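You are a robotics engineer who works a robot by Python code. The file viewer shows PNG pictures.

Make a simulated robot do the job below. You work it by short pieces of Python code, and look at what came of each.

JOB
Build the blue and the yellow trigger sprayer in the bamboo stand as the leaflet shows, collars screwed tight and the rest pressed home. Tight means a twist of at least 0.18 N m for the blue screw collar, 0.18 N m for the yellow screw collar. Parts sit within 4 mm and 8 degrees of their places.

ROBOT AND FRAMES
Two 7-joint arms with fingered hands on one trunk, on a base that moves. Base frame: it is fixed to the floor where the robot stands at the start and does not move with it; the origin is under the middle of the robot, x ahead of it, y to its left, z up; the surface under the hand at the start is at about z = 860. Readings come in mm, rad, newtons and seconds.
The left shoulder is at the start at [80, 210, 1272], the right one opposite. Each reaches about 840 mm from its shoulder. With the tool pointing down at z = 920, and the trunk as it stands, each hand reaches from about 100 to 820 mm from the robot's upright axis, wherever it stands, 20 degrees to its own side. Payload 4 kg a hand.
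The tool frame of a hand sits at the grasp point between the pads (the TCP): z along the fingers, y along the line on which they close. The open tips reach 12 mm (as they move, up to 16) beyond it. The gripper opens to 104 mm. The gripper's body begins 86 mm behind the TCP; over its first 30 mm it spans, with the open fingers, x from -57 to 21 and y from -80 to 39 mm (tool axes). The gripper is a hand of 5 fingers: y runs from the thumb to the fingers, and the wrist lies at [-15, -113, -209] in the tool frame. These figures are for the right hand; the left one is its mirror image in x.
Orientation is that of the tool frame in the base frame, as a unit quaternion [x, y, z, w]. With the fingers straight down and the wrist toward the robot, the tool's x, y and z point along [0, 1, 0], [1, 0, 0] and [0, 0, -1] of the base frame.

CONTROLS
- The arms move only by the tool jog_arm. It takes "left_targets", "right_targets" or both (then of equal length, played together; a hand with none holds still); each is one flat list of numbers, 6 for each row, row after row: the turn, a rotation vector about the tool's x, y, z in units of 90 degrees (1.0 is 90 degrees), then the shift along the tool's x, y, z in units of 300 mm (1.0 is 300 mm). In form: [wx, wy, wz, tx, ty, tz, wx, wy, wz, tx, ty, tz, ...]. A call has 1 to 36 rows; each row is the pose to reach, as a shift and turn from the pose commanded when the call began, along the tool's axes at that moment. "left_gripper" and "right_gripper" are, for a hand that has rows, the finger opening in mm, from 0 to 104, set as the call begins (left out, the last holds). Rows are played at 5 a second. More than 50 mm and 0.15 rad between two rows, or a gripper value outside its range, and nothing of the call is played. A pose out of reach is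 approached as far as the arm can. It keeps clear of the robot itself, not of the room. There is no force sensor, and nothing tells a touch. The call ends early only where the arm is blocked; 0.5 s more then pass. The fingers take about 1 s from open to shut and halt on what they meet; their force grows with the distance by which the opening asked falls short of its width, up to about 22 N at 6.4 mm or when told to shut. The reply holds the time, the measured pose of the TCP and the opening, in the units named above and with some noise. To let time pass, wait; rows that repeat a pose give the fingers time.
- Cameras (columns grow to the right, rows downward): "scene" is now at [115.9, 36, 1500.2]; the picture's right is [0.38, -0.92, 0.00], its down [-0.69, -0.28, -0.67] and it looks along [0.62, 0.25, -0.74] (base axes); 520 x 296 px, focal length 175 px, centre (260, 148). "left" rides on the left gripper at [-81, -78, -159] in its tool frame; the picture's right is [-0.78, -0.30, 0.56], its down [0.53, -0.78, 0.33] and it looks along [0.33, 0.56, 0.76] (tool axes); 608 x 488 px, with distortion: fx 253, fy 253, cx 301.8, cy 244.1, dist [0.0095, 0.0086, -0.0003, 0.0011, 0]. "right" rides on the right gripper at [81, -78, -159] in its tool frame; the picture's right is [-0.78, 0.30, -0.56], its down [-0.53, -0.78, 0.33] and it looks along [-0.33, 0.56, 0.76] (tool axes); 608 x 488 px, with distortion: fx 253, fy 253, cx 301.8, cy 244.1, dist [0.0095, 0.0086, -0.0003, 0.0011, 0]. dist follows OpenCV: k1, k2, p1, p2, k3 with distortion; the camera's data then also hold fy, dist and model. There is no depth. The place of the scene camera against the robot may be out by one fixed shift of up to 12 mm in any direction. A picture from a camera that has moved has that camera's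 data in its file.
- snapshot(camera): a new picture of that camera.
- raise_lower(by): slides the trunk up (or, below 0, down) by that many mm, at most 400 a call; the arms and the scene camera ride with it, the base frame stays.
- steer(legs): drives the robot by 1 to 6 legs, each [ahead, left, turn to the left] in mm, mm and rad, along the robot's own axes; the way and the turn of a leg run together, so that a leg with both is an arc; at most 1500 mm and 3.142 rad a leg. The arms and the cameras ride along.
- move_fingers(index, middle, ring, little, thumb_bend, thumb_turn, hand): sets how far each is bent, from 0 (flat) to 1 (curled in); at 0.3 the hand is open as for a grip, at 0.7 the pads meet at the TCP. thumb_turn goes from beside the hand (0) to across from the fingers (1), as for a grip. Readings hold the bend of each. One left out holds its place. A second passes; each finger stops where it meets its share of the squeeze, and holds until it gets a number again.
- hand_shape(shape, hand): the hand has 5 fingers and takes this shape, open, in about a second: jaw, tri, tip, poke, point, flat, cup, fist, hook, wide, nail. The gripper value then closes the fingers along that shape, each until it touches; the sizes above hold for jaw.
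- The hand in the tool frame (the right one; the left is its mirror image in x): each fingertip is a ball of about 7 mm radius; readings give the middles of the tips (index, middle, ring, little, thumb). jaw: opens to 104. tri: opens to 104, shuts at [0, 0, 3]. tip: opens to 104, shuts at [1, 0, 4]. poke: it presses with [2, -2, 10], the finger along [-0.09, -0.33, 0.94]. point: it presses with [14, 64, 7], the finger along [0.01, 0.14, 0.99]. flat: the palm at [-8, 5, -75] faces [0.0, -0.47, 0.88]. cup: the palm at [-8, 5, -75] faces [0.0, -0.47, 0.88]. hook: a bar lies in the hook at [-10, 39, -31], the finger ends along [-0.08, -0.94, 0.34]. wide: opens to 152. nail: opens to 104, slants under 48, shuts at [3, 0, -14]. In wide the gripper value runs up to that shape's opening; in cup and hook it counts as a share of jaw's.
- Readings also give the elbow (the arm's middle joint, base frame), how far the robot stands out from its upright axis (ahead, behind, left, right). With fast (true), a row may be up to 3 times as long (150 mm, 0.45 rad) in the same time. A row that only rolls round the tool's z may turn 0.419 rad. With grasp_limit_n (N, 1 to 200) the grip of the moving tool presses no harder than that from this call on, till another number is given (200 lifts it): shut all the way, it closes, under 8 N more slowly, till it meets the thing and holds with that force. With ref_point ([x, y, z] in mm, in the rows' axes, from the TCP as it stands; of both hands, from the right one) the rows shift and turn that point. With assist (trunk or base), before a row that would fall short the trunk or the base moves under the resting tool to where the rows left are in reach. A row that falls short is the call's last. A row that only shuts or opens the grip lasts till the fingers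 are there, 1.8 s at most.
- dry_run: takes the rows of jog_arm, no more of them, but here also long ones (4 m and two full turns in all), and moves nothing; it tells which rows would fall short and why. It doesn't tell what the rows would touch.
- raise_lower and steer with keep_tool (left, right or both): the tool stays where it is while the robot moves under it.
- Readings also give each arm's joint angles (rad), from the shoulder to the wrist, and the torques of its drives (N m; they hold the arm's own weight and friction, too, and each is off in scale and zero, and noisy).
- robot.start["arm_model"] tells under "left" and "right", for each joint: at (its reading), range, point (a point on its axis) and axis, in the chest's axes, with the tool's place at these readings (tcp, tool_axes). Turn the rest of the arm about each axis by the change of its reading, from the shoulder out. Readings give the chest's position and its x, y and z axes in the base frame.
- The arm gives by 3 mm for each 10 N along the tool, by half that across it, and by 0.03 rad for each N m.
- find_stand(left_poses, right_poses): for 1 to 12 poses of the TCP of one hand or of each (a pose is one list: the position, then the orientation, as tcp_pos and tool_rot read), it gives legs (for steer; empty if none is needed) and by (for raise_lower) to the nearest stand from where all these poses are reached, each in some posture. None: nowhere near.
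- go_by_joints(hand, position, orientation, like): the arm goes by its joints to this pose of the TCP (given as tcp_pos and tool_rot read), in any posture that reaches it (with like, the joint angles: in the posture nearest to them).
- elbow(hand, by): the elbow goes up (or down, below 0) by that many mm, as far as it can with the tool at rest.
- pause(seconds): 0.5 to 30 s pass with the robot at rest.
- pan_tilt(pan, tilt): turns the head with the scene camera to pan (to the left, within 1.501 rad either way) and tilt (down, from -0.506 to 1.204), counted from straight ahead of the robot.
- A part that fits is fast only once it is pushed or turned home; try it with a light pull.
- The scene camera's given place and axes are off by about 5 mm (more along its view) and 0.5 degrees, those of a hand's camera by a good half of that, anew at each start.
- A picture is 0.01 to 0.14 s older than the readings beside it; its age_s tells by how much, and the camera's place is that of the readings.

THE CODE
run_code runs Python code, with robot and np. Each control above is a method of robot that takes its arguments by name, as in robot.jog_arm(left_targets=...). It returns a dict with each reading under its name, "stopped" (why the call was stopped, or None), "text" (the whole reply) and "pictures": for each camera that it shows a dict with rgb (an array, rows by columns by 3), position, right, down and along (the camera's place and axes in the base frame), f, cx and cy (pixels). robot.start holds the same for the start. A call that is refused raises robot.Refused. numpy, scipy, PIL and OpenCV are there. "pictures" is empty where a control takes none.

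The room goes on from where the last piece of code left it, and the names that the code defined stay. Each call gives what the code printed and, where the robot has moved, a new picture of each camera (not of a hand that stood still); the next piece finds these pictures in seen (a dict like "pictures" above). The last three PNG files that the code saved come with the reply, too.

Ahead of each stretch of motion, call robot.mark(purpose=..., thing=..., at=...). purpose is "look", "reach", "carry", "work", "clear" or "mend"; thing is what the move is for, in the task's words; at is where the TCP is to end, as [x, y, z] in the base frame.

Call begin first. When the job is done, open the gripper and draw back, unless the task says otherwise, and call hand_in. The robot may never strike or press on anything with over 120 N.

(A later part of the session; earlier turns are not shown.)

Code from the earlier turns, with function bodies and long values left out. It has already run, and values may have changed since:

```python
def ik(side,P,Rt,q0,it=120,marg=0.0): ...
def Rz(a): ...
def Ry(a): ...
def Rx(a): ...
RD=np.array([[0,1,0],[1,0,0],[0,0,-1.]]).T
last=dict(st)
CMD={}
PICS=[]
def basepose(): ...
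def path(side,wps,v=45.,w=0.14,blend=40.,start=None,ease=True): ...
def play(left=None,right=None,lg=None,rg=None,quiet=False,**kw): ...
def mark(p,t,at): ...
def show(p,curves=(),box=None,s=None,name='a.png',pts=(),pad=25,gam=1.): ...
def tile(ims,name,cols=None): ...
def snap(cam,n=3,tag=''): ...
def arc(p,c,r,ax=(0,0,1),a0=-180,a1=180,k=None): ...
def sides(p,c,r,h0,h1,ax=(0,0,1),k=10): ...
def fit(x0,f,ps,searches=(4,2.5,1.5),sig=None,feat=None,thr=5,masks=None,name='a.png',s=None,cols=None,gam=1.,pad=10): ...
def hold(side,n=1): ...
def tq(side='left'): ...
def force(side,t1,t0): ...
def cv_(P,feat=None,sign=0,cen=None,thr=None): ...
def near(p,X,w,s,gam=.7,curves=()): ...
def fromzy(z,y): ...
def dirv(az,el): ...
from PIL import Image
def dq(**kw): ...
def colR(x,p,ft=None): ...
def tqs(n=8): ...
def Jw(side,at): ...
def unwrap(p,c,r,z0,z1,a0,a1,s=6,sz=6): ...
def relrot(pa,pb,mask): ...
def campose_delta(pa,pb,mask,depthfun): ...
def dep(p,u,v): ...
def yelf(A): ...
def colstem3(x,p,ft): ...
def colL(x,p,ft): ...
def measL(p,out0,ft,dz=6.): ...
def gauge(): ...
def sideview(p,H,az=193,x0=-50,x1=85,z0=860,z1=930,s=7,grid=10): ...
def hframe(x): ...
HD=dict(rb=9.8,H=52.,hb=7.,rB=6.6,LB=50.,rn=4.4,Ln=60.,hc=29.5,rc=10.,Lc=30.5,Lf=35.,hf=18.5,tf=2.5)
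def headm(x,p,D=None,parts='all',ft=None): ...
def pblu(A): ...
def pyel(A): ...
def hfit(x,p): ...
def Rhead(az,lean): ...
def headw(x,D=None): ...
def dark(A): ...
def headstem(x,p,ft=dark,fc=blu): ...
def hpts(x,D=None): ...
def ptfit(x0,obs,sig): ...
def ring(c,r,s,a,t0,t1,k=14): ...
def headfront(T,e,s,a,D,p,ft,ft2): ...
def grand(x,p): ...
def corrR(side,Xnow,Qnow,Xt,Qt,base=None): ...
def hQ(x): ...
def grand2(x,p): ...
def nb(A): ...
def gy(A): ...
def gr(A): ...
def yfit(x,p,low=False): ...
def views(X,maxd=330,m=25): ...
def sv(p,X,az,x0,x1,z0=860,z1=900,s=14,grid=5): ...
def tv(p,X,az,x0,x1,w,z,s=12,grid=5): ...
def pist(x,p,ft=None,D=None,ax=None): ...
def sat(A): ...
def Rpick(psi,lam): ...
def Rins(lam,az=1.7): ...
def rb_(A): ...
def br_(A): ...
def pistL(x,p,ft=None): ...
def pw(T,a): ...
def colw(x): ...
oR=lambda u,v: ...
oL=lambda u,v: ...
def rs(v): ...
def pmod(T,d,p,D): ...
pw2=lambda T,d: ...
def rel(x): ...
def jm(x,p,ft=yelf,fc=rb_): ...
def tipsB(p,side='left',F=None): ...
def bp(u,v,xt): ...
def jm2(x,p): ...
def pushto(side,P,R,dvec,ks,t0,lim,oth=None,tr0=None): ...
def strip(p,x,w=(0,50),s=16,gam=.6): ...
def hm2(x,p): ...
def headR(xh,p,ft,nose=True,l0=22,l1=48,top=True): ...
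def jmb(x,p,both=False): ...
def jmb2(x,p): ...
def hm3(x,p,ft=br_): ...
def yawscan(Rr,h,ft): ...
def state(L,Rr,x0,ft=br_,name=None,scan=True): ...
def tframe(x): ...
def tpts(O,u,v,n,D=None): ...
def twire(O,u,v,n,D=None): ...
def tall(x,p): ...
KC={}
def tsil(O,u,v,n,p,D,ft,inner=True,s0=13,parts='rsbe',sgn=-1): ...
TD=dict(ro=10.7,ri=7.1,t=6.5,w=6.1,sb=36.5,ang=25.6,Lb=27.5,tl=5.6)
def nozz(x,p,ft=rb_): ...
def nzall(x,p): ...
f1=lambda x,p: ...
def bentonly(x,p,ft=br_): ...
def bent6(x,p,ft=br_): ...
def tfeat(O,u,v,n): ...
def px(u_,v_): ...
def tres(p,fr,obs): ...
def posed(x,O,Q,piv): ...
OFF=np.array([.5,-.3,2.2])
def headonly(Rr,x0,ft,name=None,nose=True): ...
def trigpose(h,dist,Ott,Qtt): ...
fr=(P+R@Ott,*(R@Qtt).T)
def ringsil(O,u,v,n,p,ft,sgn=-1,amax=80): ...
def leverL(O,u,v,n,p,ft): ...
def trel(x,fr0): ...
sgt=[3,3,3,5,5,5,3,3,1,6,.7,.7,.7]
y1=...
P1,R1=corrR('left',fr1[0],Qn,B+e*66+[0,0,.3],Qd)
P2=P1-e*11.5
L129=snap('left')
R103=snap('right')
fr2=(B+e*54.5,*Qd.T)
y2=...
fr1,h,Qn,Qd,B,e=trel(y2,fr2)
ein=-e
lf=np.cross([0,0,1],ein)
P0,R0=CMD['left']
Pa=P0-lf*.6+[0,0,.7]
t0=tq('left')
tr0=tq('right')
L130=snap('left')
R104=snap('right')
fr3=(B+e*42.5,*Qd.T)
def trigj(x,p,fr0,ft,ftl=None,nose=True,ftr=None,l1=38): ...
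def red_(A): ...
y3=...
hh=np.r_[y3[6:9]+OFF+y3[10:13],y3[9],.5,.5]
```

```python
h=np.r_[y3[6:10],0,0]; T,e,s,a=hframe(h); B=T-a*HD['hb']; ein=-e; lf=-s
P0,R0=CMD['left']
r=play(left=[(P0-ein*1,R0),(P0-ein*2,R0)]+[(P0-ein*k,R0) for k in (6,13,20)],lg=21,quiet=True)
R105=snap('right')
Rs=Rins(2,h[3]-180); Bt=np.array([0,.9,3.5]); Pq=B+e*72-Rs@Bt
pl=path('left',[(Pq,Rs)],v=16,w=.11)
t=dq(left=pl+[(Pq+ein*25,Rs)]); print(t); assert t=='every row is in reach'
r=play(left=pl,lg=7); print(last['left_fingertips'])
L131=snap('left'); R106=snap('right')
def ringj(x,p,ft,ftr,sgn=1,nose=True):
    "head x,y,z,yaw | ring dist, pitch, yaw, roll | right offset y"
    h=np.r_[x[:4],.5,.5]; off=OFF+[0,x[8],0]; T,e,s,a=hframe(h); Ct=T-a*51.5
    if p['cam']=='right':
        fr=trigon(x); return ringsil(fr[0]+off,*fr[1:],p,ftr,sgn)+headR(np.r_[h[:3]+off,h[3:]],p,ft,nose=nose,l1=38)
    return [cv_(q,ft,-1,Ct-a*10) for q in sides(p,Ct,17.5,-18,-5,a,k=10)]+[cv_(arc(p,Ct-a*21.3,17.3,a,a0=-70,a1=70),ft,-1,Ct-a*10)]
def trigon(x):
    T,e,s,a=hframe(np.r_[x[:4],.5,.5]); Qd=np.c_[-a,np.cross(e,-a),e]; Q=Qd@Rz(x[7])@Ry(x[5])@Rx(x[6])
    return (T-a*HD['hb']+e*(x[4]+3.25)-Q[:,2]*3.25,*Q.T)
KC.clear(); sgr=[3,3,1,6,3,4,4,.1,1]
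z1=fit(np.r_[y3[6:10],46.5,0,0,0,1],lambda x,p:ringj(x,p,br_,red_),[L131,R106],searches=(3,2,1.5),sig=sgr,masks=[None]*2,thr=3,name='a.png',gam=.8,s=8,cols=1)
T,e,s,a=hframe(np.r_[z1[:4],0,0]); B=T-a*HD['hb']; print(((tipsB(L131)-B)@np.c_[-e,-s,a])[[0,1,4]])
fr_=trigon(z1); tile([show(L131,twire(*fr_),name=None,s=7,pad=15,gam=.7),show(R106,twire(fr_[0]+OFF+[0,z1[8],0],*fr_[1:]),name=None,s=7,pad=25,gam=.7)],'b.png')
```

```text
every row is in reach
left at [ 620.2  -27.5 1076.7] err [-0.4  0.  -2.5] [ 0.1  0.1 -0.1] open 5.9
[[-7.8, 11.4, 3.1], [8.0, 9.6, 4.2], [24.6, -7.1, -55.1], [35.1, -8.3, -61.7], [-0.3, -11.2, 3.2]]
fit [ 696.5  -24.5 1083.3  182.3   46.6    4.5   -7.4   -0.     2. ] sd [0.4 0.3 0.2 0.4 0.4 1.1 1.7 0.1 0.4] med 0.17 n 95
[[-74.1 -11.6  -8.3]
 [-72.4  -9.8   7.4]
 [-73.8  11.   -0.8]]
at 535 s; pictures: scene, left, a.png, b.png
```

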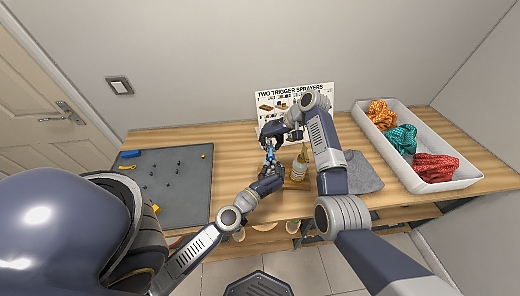

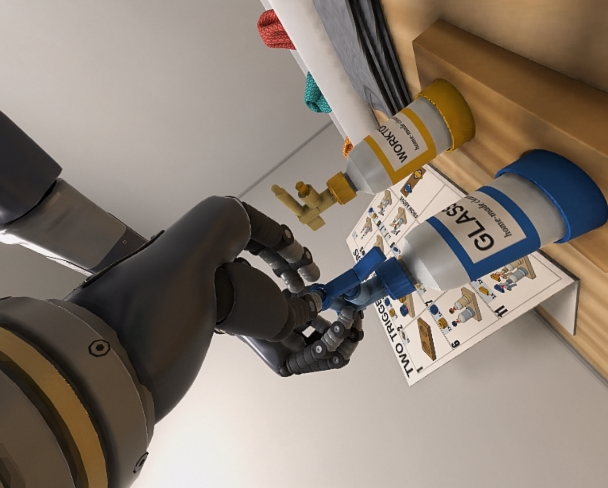

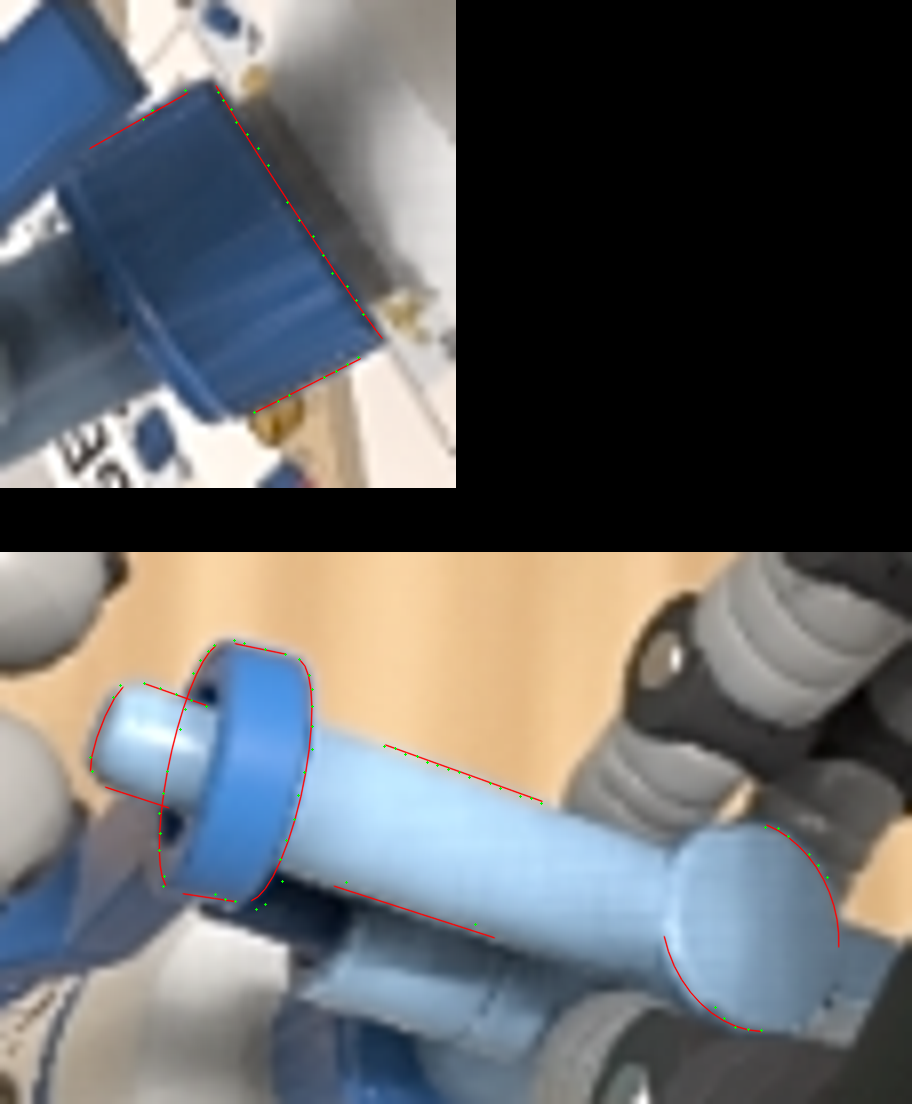

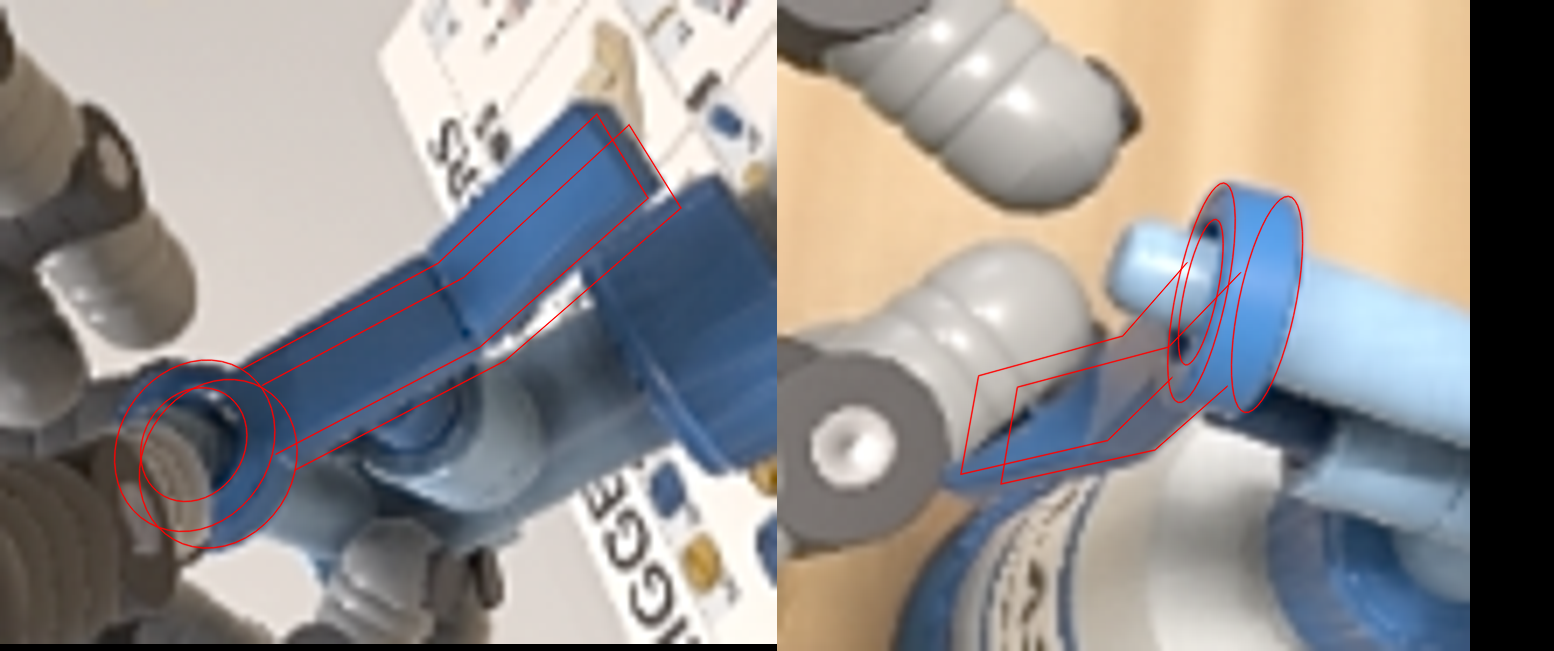

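```python
ein=-e; lf=-s; P0,R0=CMD['left']; Ps=P0+lf*1.3+[0,0,.5]; PR0,RR0=CMD['right']
r=play(left=[(Ps+ein*k,R0) for k in (3,7,10.5)],quiet=True); t0=tq('left'); tr0=tq('right')
r=play(left=[(Ps+ein*k,R0) for k in (13,15,17,19,21)],right=[(PR0-ein*k,RR0) for k in (0,0,0,.7,1.5)])
print(force('left',tq('left'),t0),force('right',tq('right'),tr0),last['left_fingertips'],last['right_fingertips'])
L132=snap('left'); R107=snap('right')
def rfit(L,Rr,z0,ft,ftr,sgn=1,nose=False,name='a.png',d=None):
    z0=np.array(z0,float); z0[3]=yawscan(Rr,np.r_[z0[:4],.5,.5,OFF+[0,z0[8],0]],ft); KC.clear()
    if d: z0[4]=d
    z=fit(z0,lambda x,p:ringj(x,p,ft,ftr,sgn,nose),[L,Rr],searches=(4,2.5,1.5),sig=sgr,masks=[None]*2,thr=3,name=name,gam=.8,s=7,cols=2,pad=20)
    T,e,s,a=hframe(np.r_[z[:4],0,0]); B=T-a*HD['hb']; print('tips rel barrel axis',((tipsB(L)-B)@np.c_[-e,-s,a])[[0,1,4]]); return z
z2=rfit(L132,R107,z1*[1,1,1,1,1,0,0,0,1]+[1.5,0,0,0,0,0,0,0,0],br_,red_,d=44.5)
```

```text
left at [ 638.8  -28.4 1079.7] err [-2.7 -3.   0. ] [ 0.  -0.1 -0.3] open 6.9
right at [ 694.5  -26.5 1076.8] err [ 2.4 -0.7 -1.7] [-0.2 -0.2 -0.2] open 10.3
[10.3  2.4 -0.8] [-6.9  0.5  0.7] [[-7.8, 11.4, 3.1], [9.1, 9.1, 3.1], [24.6, -7.1, -55.1], [35.1, -8.3, -61.7], [-0.5, -11.4, 3.5]] [[8.6, 9.9, 4.1], [-9.7, 15.0, 4.9], [-25.0, -4.3, -66.3], [-36.6, -5.6, -69.7], [-0.5, -12.2, 3.0]]
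fit [ 698.6  -24.9 1084.5  183.2   43.4   -2.3   -0.3   -0.    -1. ] sd [0.6 0.3 0.2 0.7 0.6 1.9 2.1 0.1 0.4] med 0.13 n 78
tips rel barrel axis [[-57.5 -11.4  -6.8]
 [-56.8  -9.1  10.1]
 [-56.5  11.4   0.5]]
at 537 s; pictures: scene, left, a.png
```

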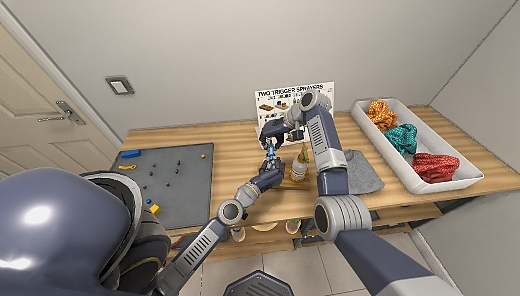

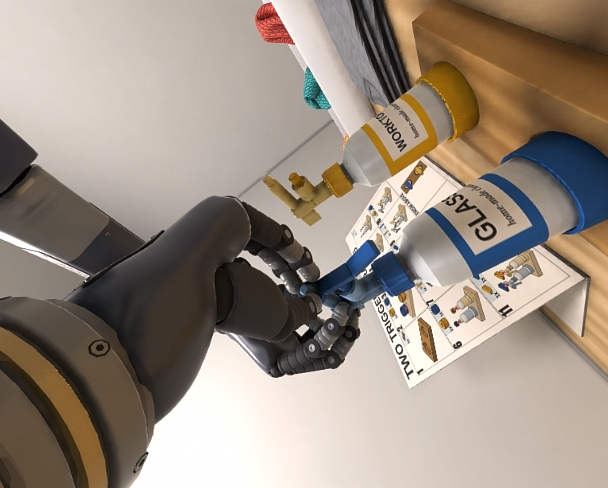

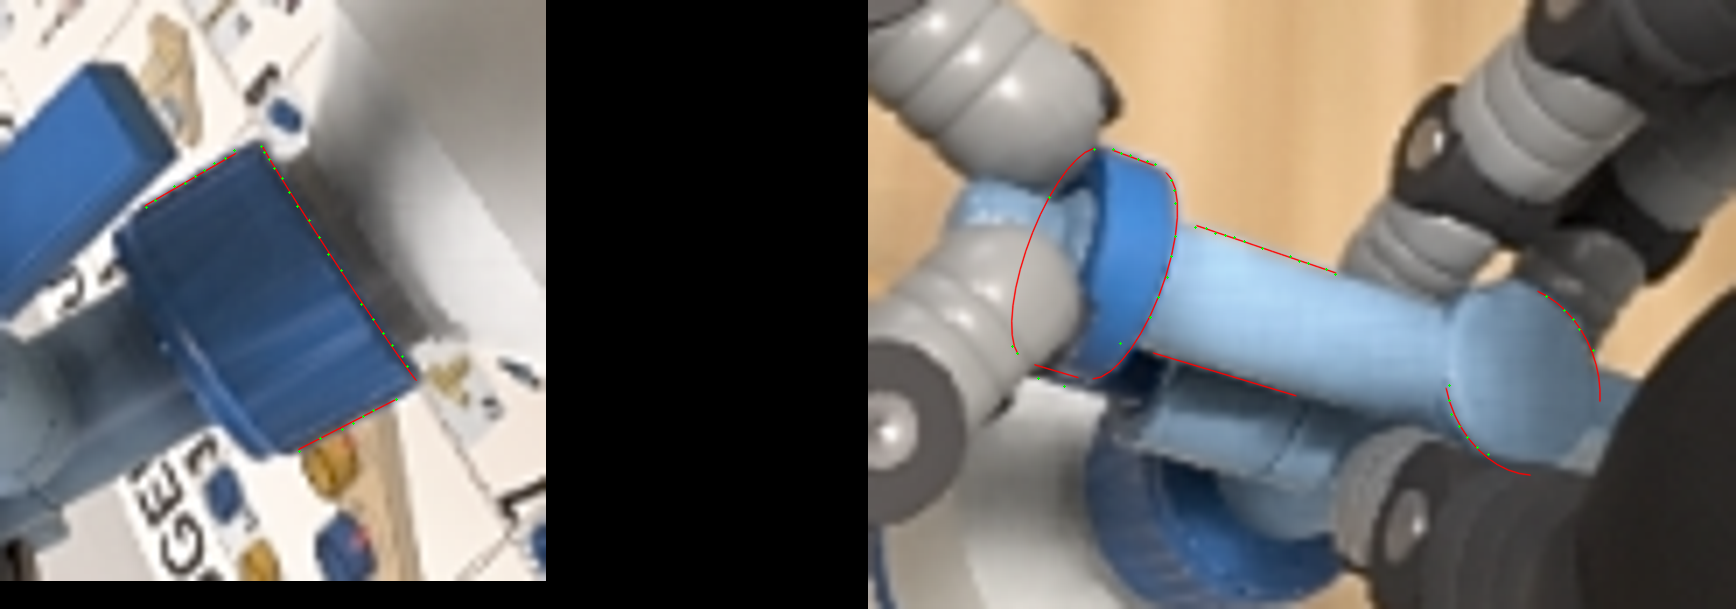

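```python
r=play(left=[(Ps+ein*k+lf*j,R0) for k,j in ((22.5,.4),(24,.9))],right=[(PR0-ein*k,RR0) for k in (2.8,4)])
print(force('left',tq('left'),t0),force('right',tq('right'),tr0),last['left_fingertips'],last['right_fingertips'])
L133=snap('left'); R108=snap('right')
z3=rfit(L133,R108,z2,br_,red_)
```

```text
left at [ 638.   -29.1 1080.3] err [-6.5 -4.7  0.6] [ 0.2 -0.1 -0.7] open 6.7
right at [ 694.1  -24.4 1079.1] err [4.5 1.5 0.6] [-0.2 -0.4 -0.3] open 10.9
[17.9  2.7 -3.8] [-10.2  -1.4   2.1] [[-7.8, 11.4, 3.1], [8.2, 10.7, 4.5], [24.6, -7.1, -55.1], [35.1, -8.3, -61.7], [-0.1, -11.2, 3.0]] [[8.8, 9.6, 3.0], [-11.5, 17.3, 4.0], [-25.0, -4.3, -66.3], [-36.6, -5.6, -69.7], [-3.6, -10.9, 2.4]]
fit [ 699.1  -26.  1085.1  182.9   43.7    2.    -0.2   -0.     1.8] sd [0.7 0.3 0.2 0.7 0.7 3.8 2.5 0.1 0.5] med 0.12 n 55
tips rel barrel axis [[-57.1 -11.1  -6.2]
 [-55.2 -10.5   9.8]
 [-56.6  11.5   1.5]]
at 538 s; pictures: scene, a.png
```

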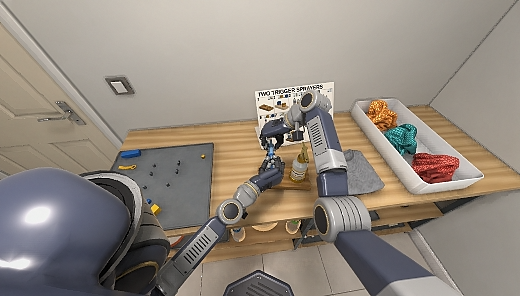

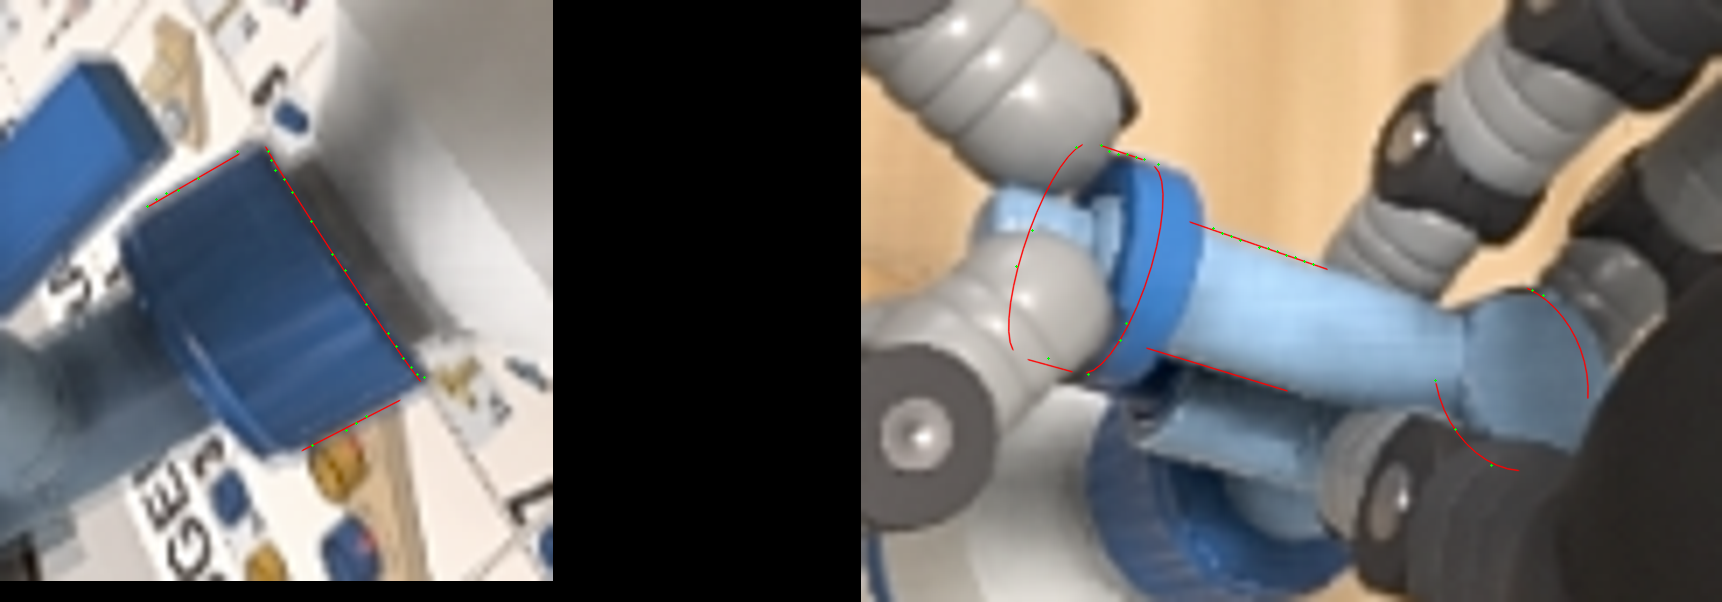

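```python
PL2=CMD['left'][0]; Pb_=Ps+ein*2
r=play(left=[(PL2+(Pb_-PL2)*t,R0) for t in (.15,.35,.7,1)],right=[(PR0-ein*k,RR0) for k in (2.5,1,0,0)])
print(last['right_fingertips'])
L134=snap('left'); R109=snap('right')
z4=rfit(L134,R109,np.r_[696.5,-24.5,1084,182,43,0,0,0,1],br_,red_,nose=True)
fr_=trigon(z4); tile([show(L134,twire(*fr_),name=None,s=7,pad=15,gam=.7),show(R109,twire(fr_[0]+OFF+[0,z4[8],0],*fr_[1:]),name=None,s=7,pad=25,gam=.7)],'b.png')
```

```text
left at [ 622.3  -26.9 1078.6] err [-0.3 -0.7 -1.1] [0.1 0.  0.1] open 7.2
right at [ 693.6  -26.1 1078.6] err [ 0.  -0.4  0.1] [-0.3  0.1  0.2] open 10.9
[[8.1, 9.5, 2.8], [-9.0, 16.4, 4.0], [-25.0, -4.3, -66.3], [-36.6, -5.6, -69.7], [-0.5, -11.8, 3.1]]
fit [ 699.6  -25.7 1085.1  191.1   44.    -4.4   -0.3   -0.     0.8] sd [0.6 0.3 0.3 0.6 0.6 1.8 2.3 0.1 0.4] med 0.21 n 85
tips rel barrel axis [[-74.5   2.3  -9. ]
 [-73.3   2.1   8.3]
 [-72.4  25.5  -0.4]]
at 540 s; pictures: scene, left, a.png, b.png
```

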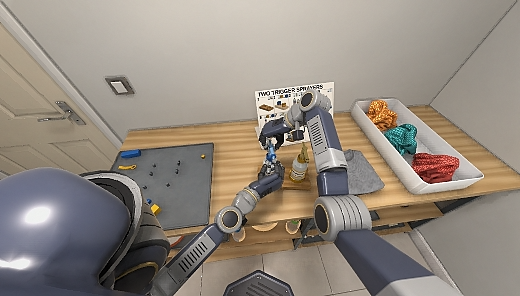

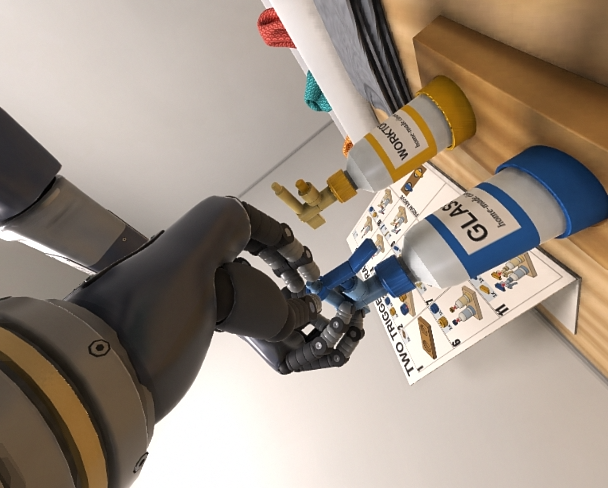

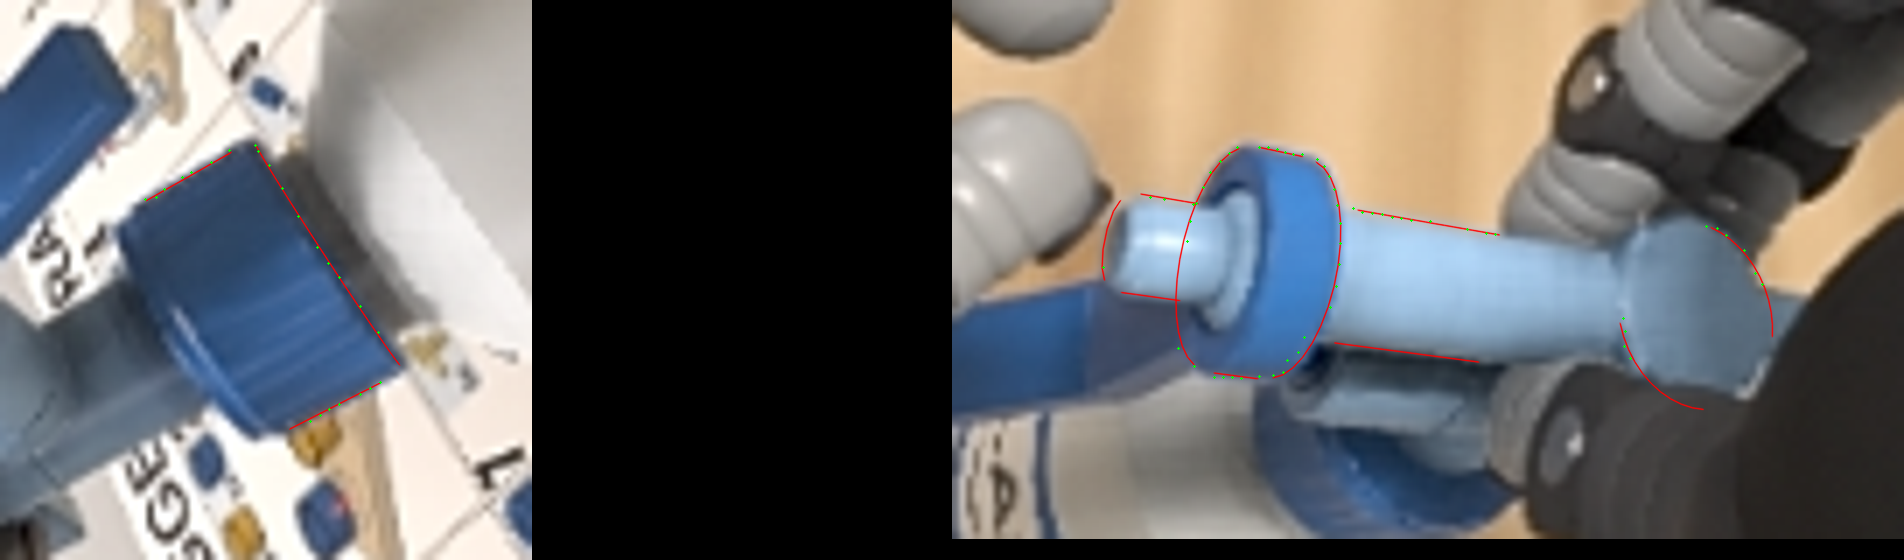

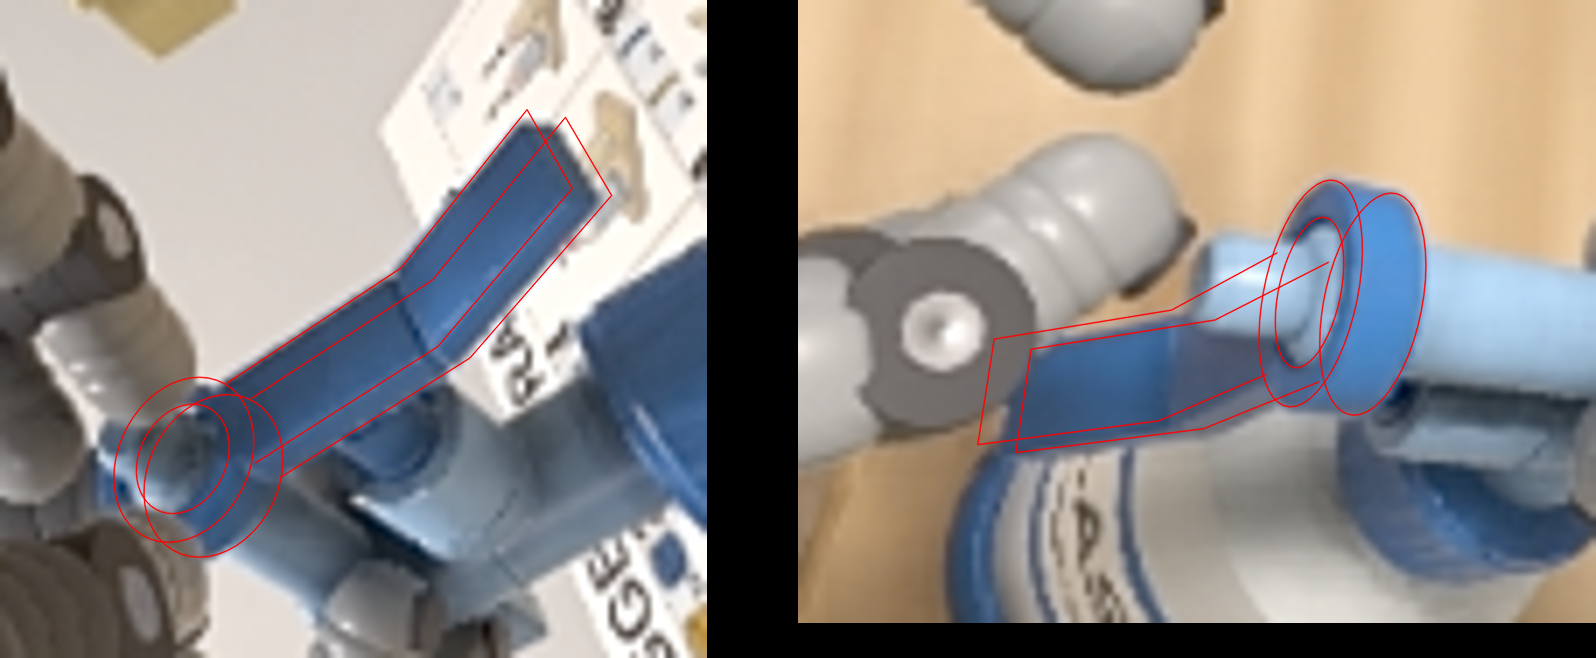

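```python
Hc=np.array(z4[:3]); Hn=np.array([695.8,-25,Hc[2]-.7])
Pr1,Rr1=corrR('right',Hc,np.eye(3),Hn,Rz(182-z4[3]))
r=play(right=path('right',[(Pr1,Rr1)],w=.045,ease=False),left=hold('left',1),lg=30)
L135=snap('left'); R110=snap('right')
z5=rfit(L135,R110,np.r_[Hn,182,43.5,0,0,0,1],br_,red_,nose=True)
print(last['left_fingertips'])
```

```text
left at [ 622.2  -27.  1078.5] err [-0.4 -0.8 -1.2] [ 0.1  0.  -0.1] open 27.7
right at [ 688.7  -23.8 1077.5] err [-1.1  0.2 -0.3] [0.  0.1 0. ] open 12.0
fit [ 693.9  -24.4 1084.4  175.6   43.8    0.7   -4.2   -0.    -0.2] sd [0.3 0.3 0.2 0.4 0.4 1.6 2.  0.1 0.4] med 0.14 n 84
tips rel barrel axis [[-65.3 -30.   -8.5]
 [-64.8 -29.4  10.2]
 [-71.7  13.5   0.9]]
[[-9.0, 22.6, 4.4], [9.7, 22.0, 4.3], [24.6, -7.1, -55.1], [35.1, -8.3, -61.7], [0.3, -21.4, 2.9]]
at 541 s; pictures: scene, right, left, a.png
```

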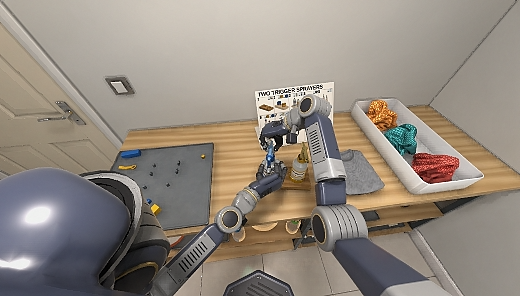

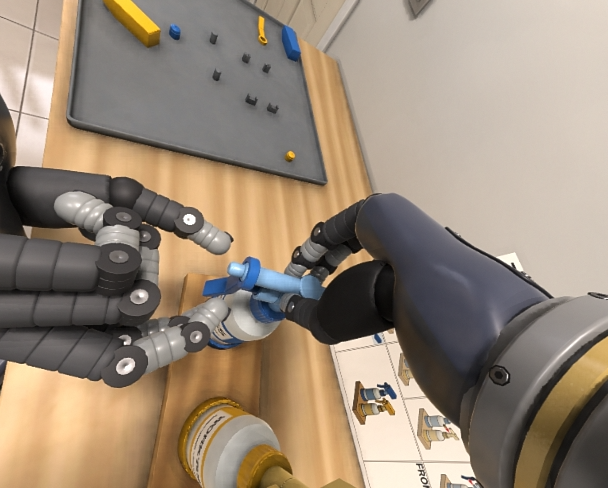

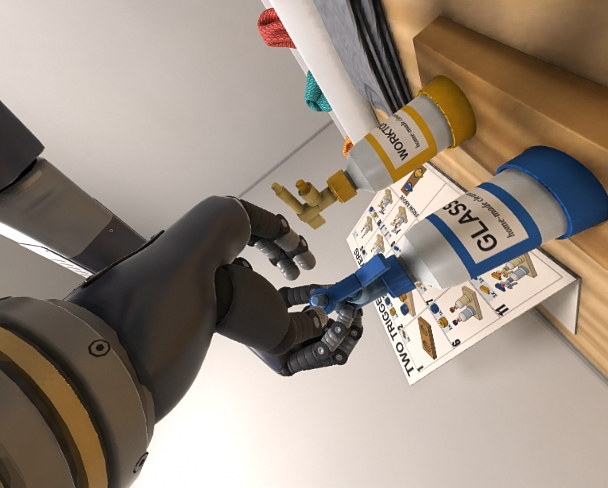

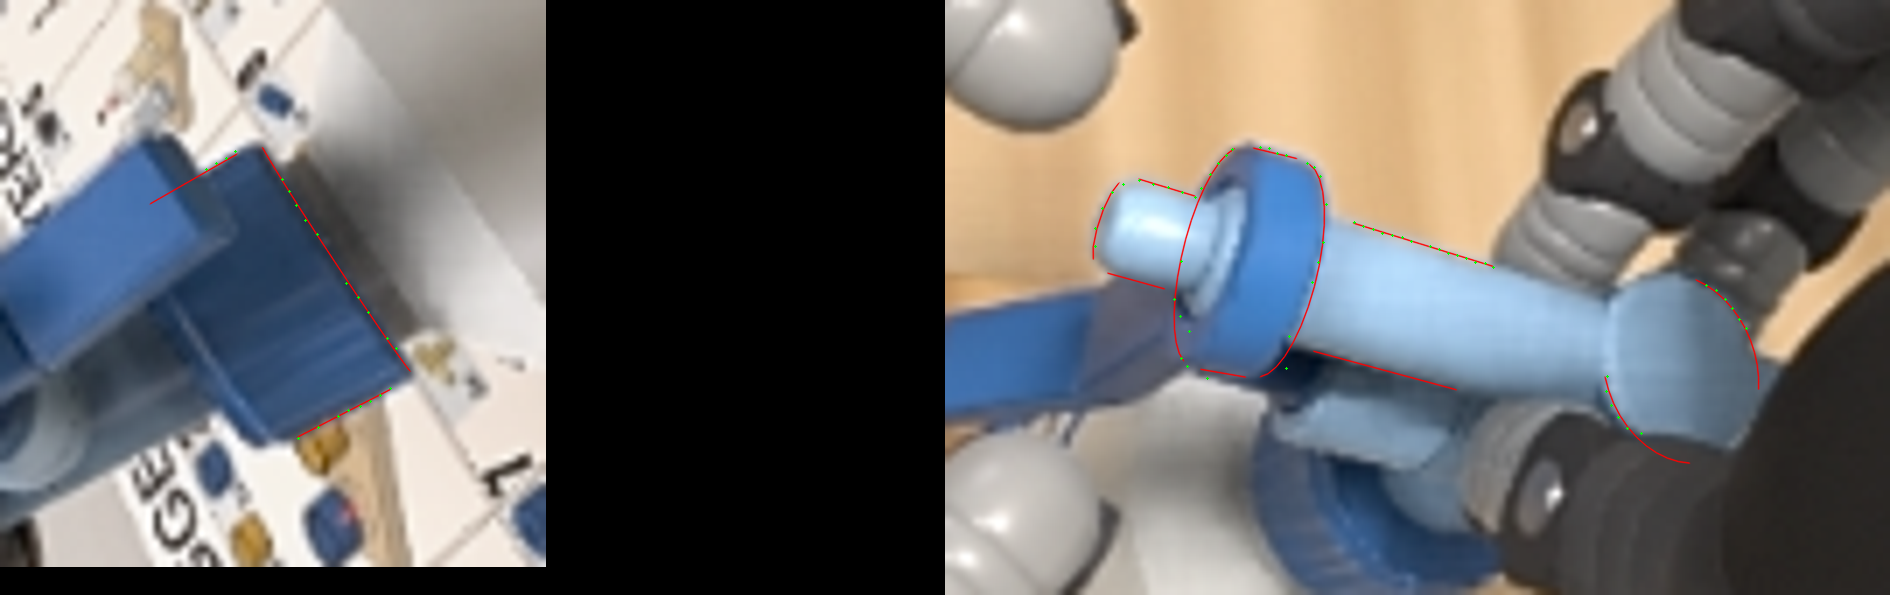

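```python
Hc=np.array(z5[:3]); Pr1,Rr1=corrR('right',Hc,np.eye(3),Hc+[1,0,0],Rz(5))
Bn=Hc+[1,0,-HD['hb']]; en=dirv(181,0); P0,R0=CMD['left']
Bm=tipsB(L135); Bm=(Bm[0]+Bm[1])/4+Bm[4]/2
Pq=P0+(Bn+en*47.5-Bm)+np.cross([0,0,1],-en)*.8
r=play(right=path('right',[(Pr1,Rr1)],w=.045,ease=False),left=[(P0+(Pq-P0)*t,R0) for t in (.05,.25,.5,.75,1)],lg=33)
r=play(left=[(Pq,R0)],lg=0,grasp_limit_n=6); print(last['left_fingertips'])
R111=snap('right'); L136=snap('left'); t0=tq('left'); tr0=tq('right')
r=play(left=[(Pq+en*k,R0) for k in (2,4,5)]); print(last['left_fingertips'],force('left',tq('left'),t0),force('right',tq('right'),tr0))
R112=snap('right'); L137=snap('left')
tile([near(p,Bn+en*35,50,7) for p in (R111,R112)],'a.png')
```

```text
left at [ 643.6  -23.4 1078.8] err [-1.2 -0.  -0. ] [ 0.1  0.  -0.1] open 32.1
right at [ 690.6  -23.3 1076.9] err [-0.2  1.1 -0.9] [-0.2  0.   0. ] open 11.2
left at [ 643.3  -23.1 1078.5] err [-1.5  0.3 -0.3] [ 0.1  0.  -0.1] open 17.4
[[-8.5, 21.1, 4.6], [8.4, 19.9, 3.7], [24.4, -7.4, -60.5], [36.2, -7.4, -67.4], [0.2, -11.6, 2.1]]
left at [ 642.6  -21.2 1079.6] err [2.8 2.3 0.8] [ 0.2 -0.1  0.3] open 15.4
[[-8.4, 17.8, 4.0], [8.4, 18.9, 4.0], [24.5, -4.0, -65.2], [36.3, -6.0, -69.8], [-0.3, -11.7, 3.0]] [-7.7 -3.3 -0.4] [4.2 1.6 1.1]
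at 546 s; pictures: scene, right, left, a.png
```

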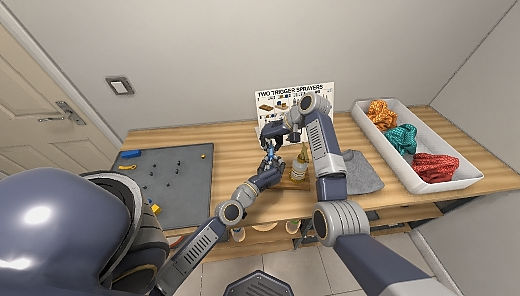

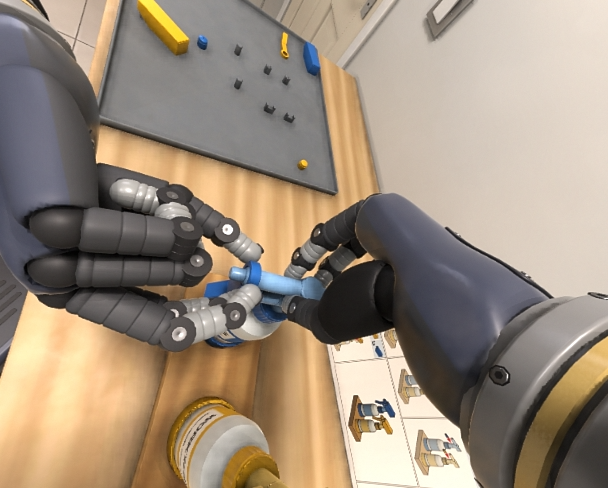

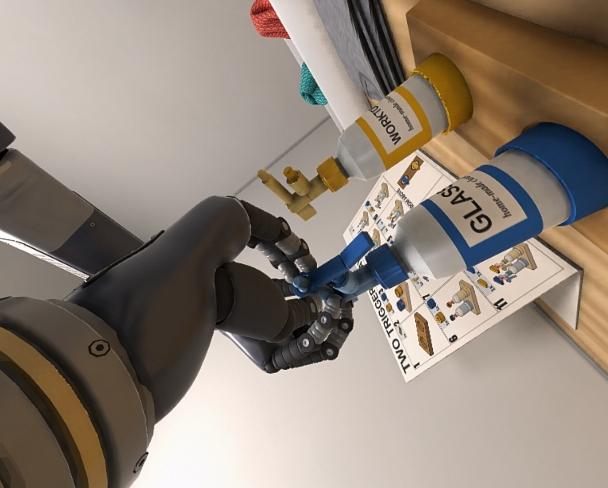

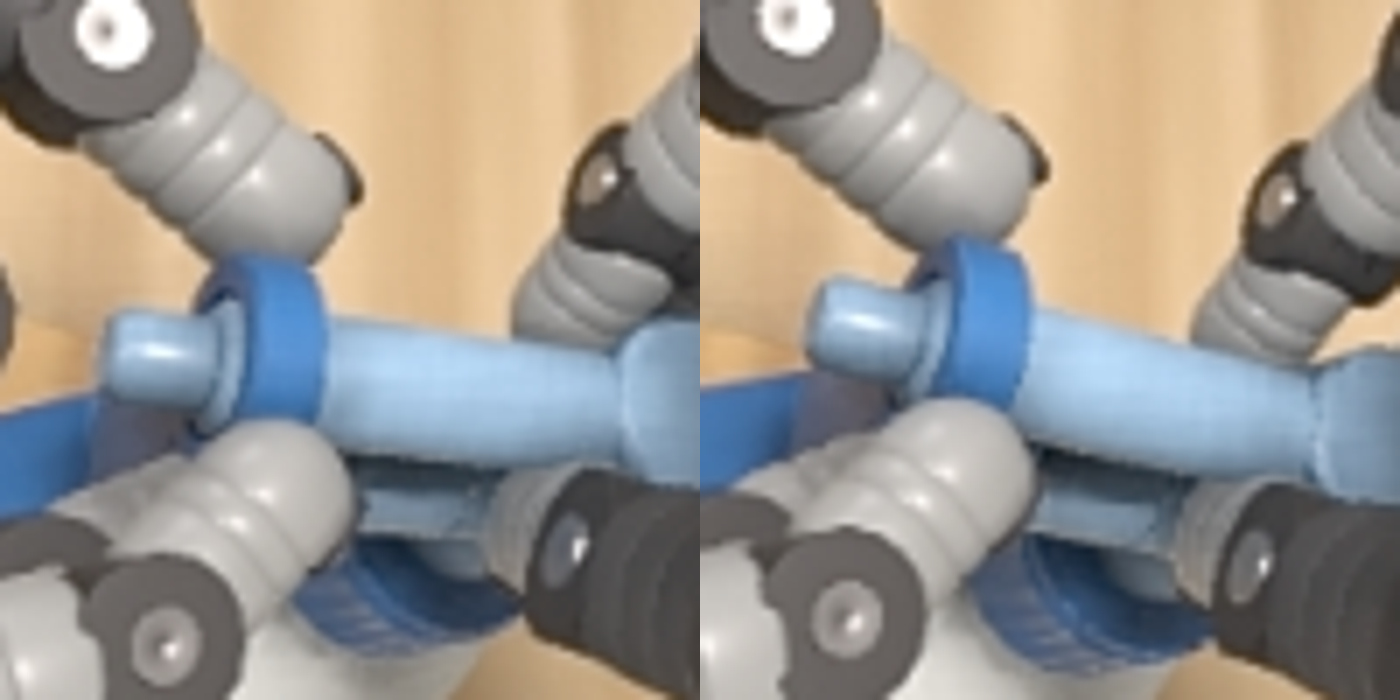

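```python
Xy=np.array([700,680,872.]); print(views(Xy,maxd=480))
pp={p['id']:p for p in PICS}
ids=[v[0] for v in sorted(views(Xy,maxd=480),key=lambda v:v[1])][:6]
x0=[705,655,865.5,104,0,0]
tile([show(pp[i],twire(*tframe(x0)),name=None,s=7,pad=18,gam=.7) for i in ids],'a.png',3); print(ids)
```

```text
[(39, 468, -135, 46), (40, 442, -135, 42), (58, 390, -140, 59), (66, 439, -66, 25), (68, 427, -66, 22), (69, 427, -66, 22), (70, 448, -66, 28), (122, 409, -91, 21), (123, 400, -92, 18), (124, 400, -92, 18)]
[58, 123, 124, 122, 68, 69]
at 546 s; pictures: none, as the robot has not moved
```

View /workdir/runs/start0/a.png

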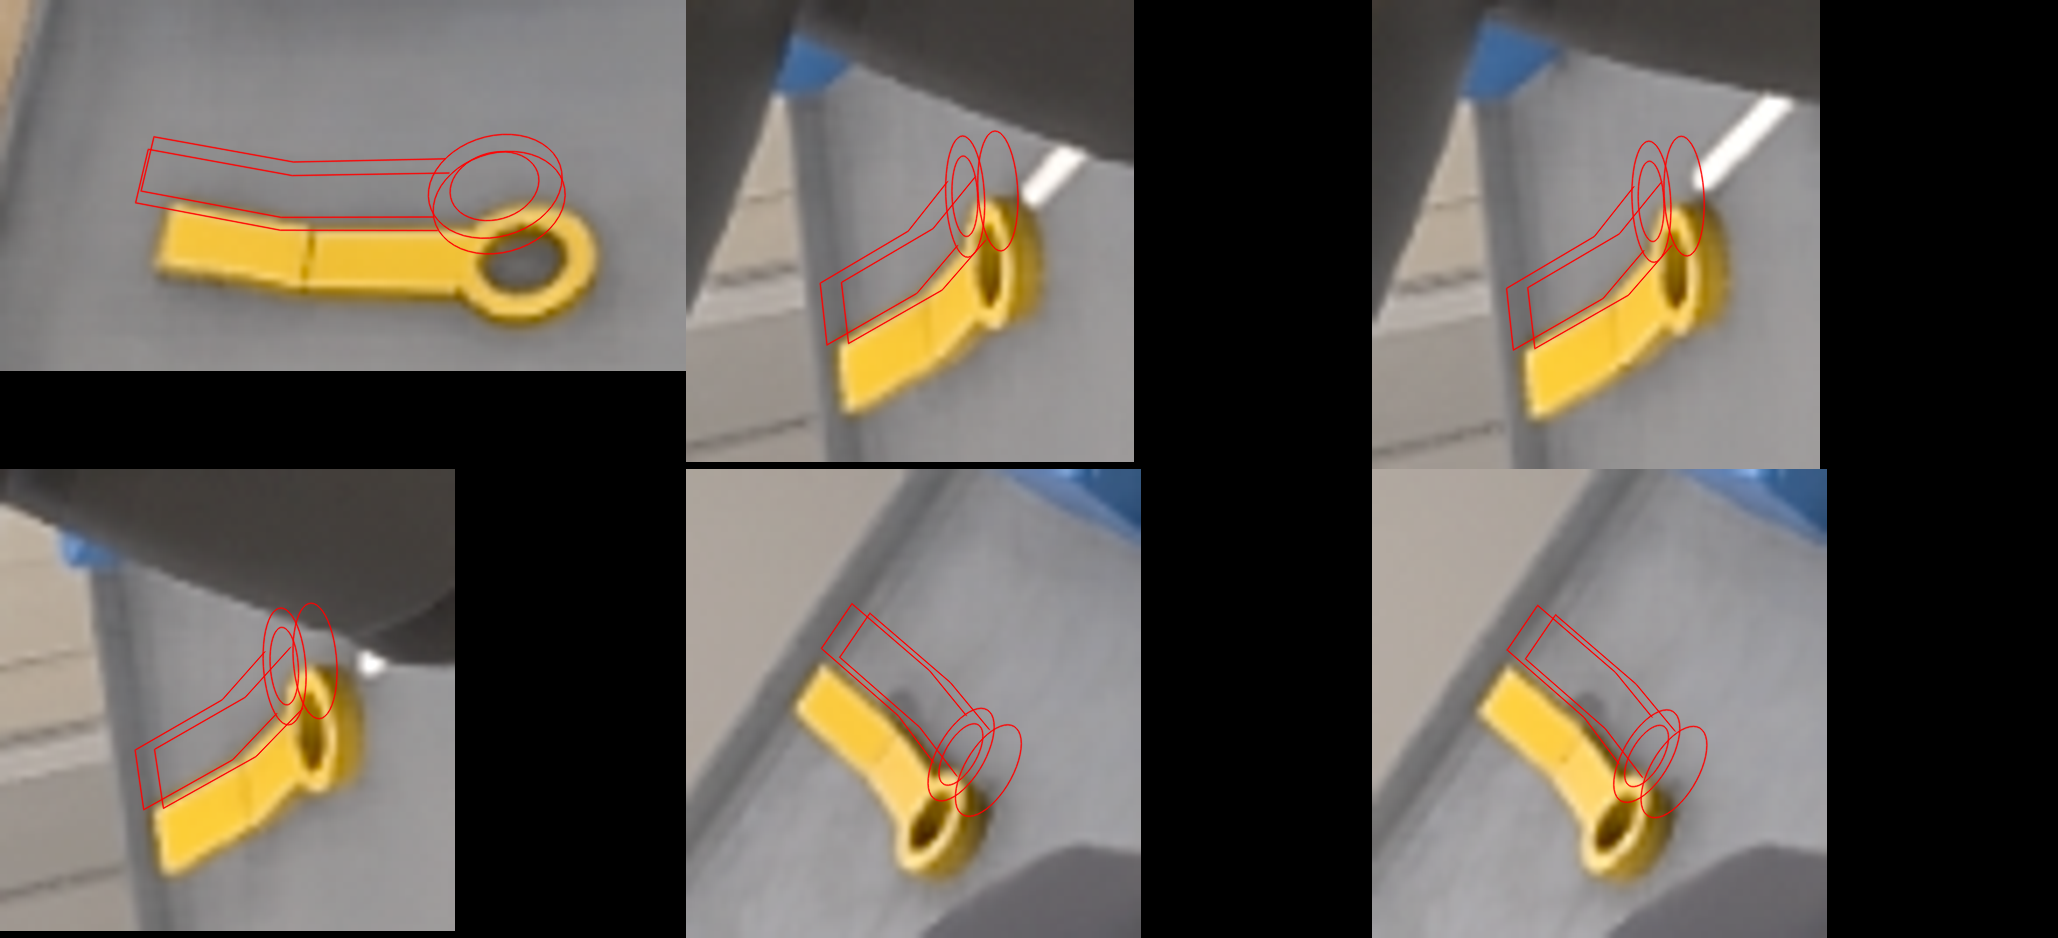

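```python
KC.clear()
f1=lambda x,p:tsil(*tframe([x[0],x[1],865.5,x[2],0,0]),p,TD,rb_)
xy=fit([691,643,104],f1,[pp[i] for i in (58,123,68)],searches=(5,3,1.5),sig=[5,5,5],masks=[None]*3,thr=3,name='a.png',gam=.8,pad=10)
xy=xy+[-2.8,-.6,0]
O,u,v,n=tframe([*xy[:2],865.5,xy[2],0,0]); K,b,m=tpts(O,u,v,n)
Rty=fromzy(-m,dirv(xy[2]-90,0)); G=K+b*14; Pgy=G-Rty@np.array([0,-.3,3.4]); print(Pgy,basepose())
Rm=lambda az,lam:fromzy(dirv(az,-lam),dirv(az+90,0))
from scipy.optimize import minimize
rngL=np.array(robot.start['arm_model']['left']['range'])
def bestik(side,P,R,base,n=14):
    rg=np.array(robot.start['arm_model'][side]['range']); x,y,h,cz=base; Rb=Rz(h); out=[]; rs_=np.random.RandomState(0)
    for k in range(n):
        q0=np.array(last[side+'_joint angles']) if k==0 else rs_.uniform(rg[:,0]*.7,rg[:,1]*.7)
        q,e=ik(side,Rb.T@(np.array(P)-[x,y,cz])-np.array([5,2.6,0]),Rb.T@R,q0,it=120,marg=0.02)
        if np.max(np.abs(e))<2e-3: out.append((np.min(np.minimum(q-rg[:,0],rg[:,1]-q)),q))
    return max(out,key=lambda a:a[0]) if out else (None,None)
bp0=list(basepose())
for dz in (0,-60,-120):
    bb=bp0[:3]+[bp0[3]+dz]
    print(dz,'pick',bestik('left',Pgy,Rty,bb),'\n   head',bestik('left',(635,-154,1030),Rm(1.7,25.6),bb),'\n   push',bestik('left',(640,-154,1078),Rm(1.7,0),bb),'\n   right',bestik('right',(695,-152,1078.5),Rz(78)@RD,bb))
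```

```text
fit [692.7 645.8 104.2] sd [0.3 0.4 0.4] med 0.26 n 192
[678.5 691.5 877.9] (142.4, -23.9, np.float64(-16.443888720254627), 1351.6)
0 pick (None, None) 
   head (np.float64(0.4147782639276494), array([-1.5,  1. ,  1.6,  0.9,  0.8,  1.4, -0. ])) 
   push (np.float64(0.47407496510191494), array([-1.4,  1.1,  1.8,  0.8,  0.1,  1.5,  0.5])) 
   right (np.float64(0.6703453230839644), array([ 0.2,  1.5, -1.7,  0.9,  2.2, -1.1, -1.1]))
-60 pick (np.float64(0.4323745356073195), array([ 1. ,  1.1,  1.1,  0.5, -0.4, -0.6, -1.3])) 
   head (np.float64(0.3569055903498324), array([-1.5,  1.1,  1.6,  1.1,  0.7,  1.3, -0.1])) 
   push (np.float64(0.4002098530675924), array([-1.5,  1.2,  1.9,  1. ,  0. ,  1.4,  0.5])) 
   right (np.float64(0.5664693678692256), array([ 0.2,  1.6, -1.7,  0.9,  2.2, -1.2, -1.1]))
-120 pick (np.float64(0.6284748077065083), array([ 1.2,  1. ,  0.2,  0.7,  0. , -0.9, -1. ])) 
   head (np.float64(0.3347251159184048), array([-1.5,  1.4,  1.7,  1.2,  0.5,  1.3, -0.1])) 
   push (np.float64(0.36108141689271167), array([-1.5,  1.4,  1.9,  1.1, -0.1,  1.3,  0.4])) 
   right (np.float64(0.4847117644071339), array([ 0.2,  1.7, -1.6,  0.9,  2.2, -1.3, -1. ]))
at 546 s; pictures: a.png
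```

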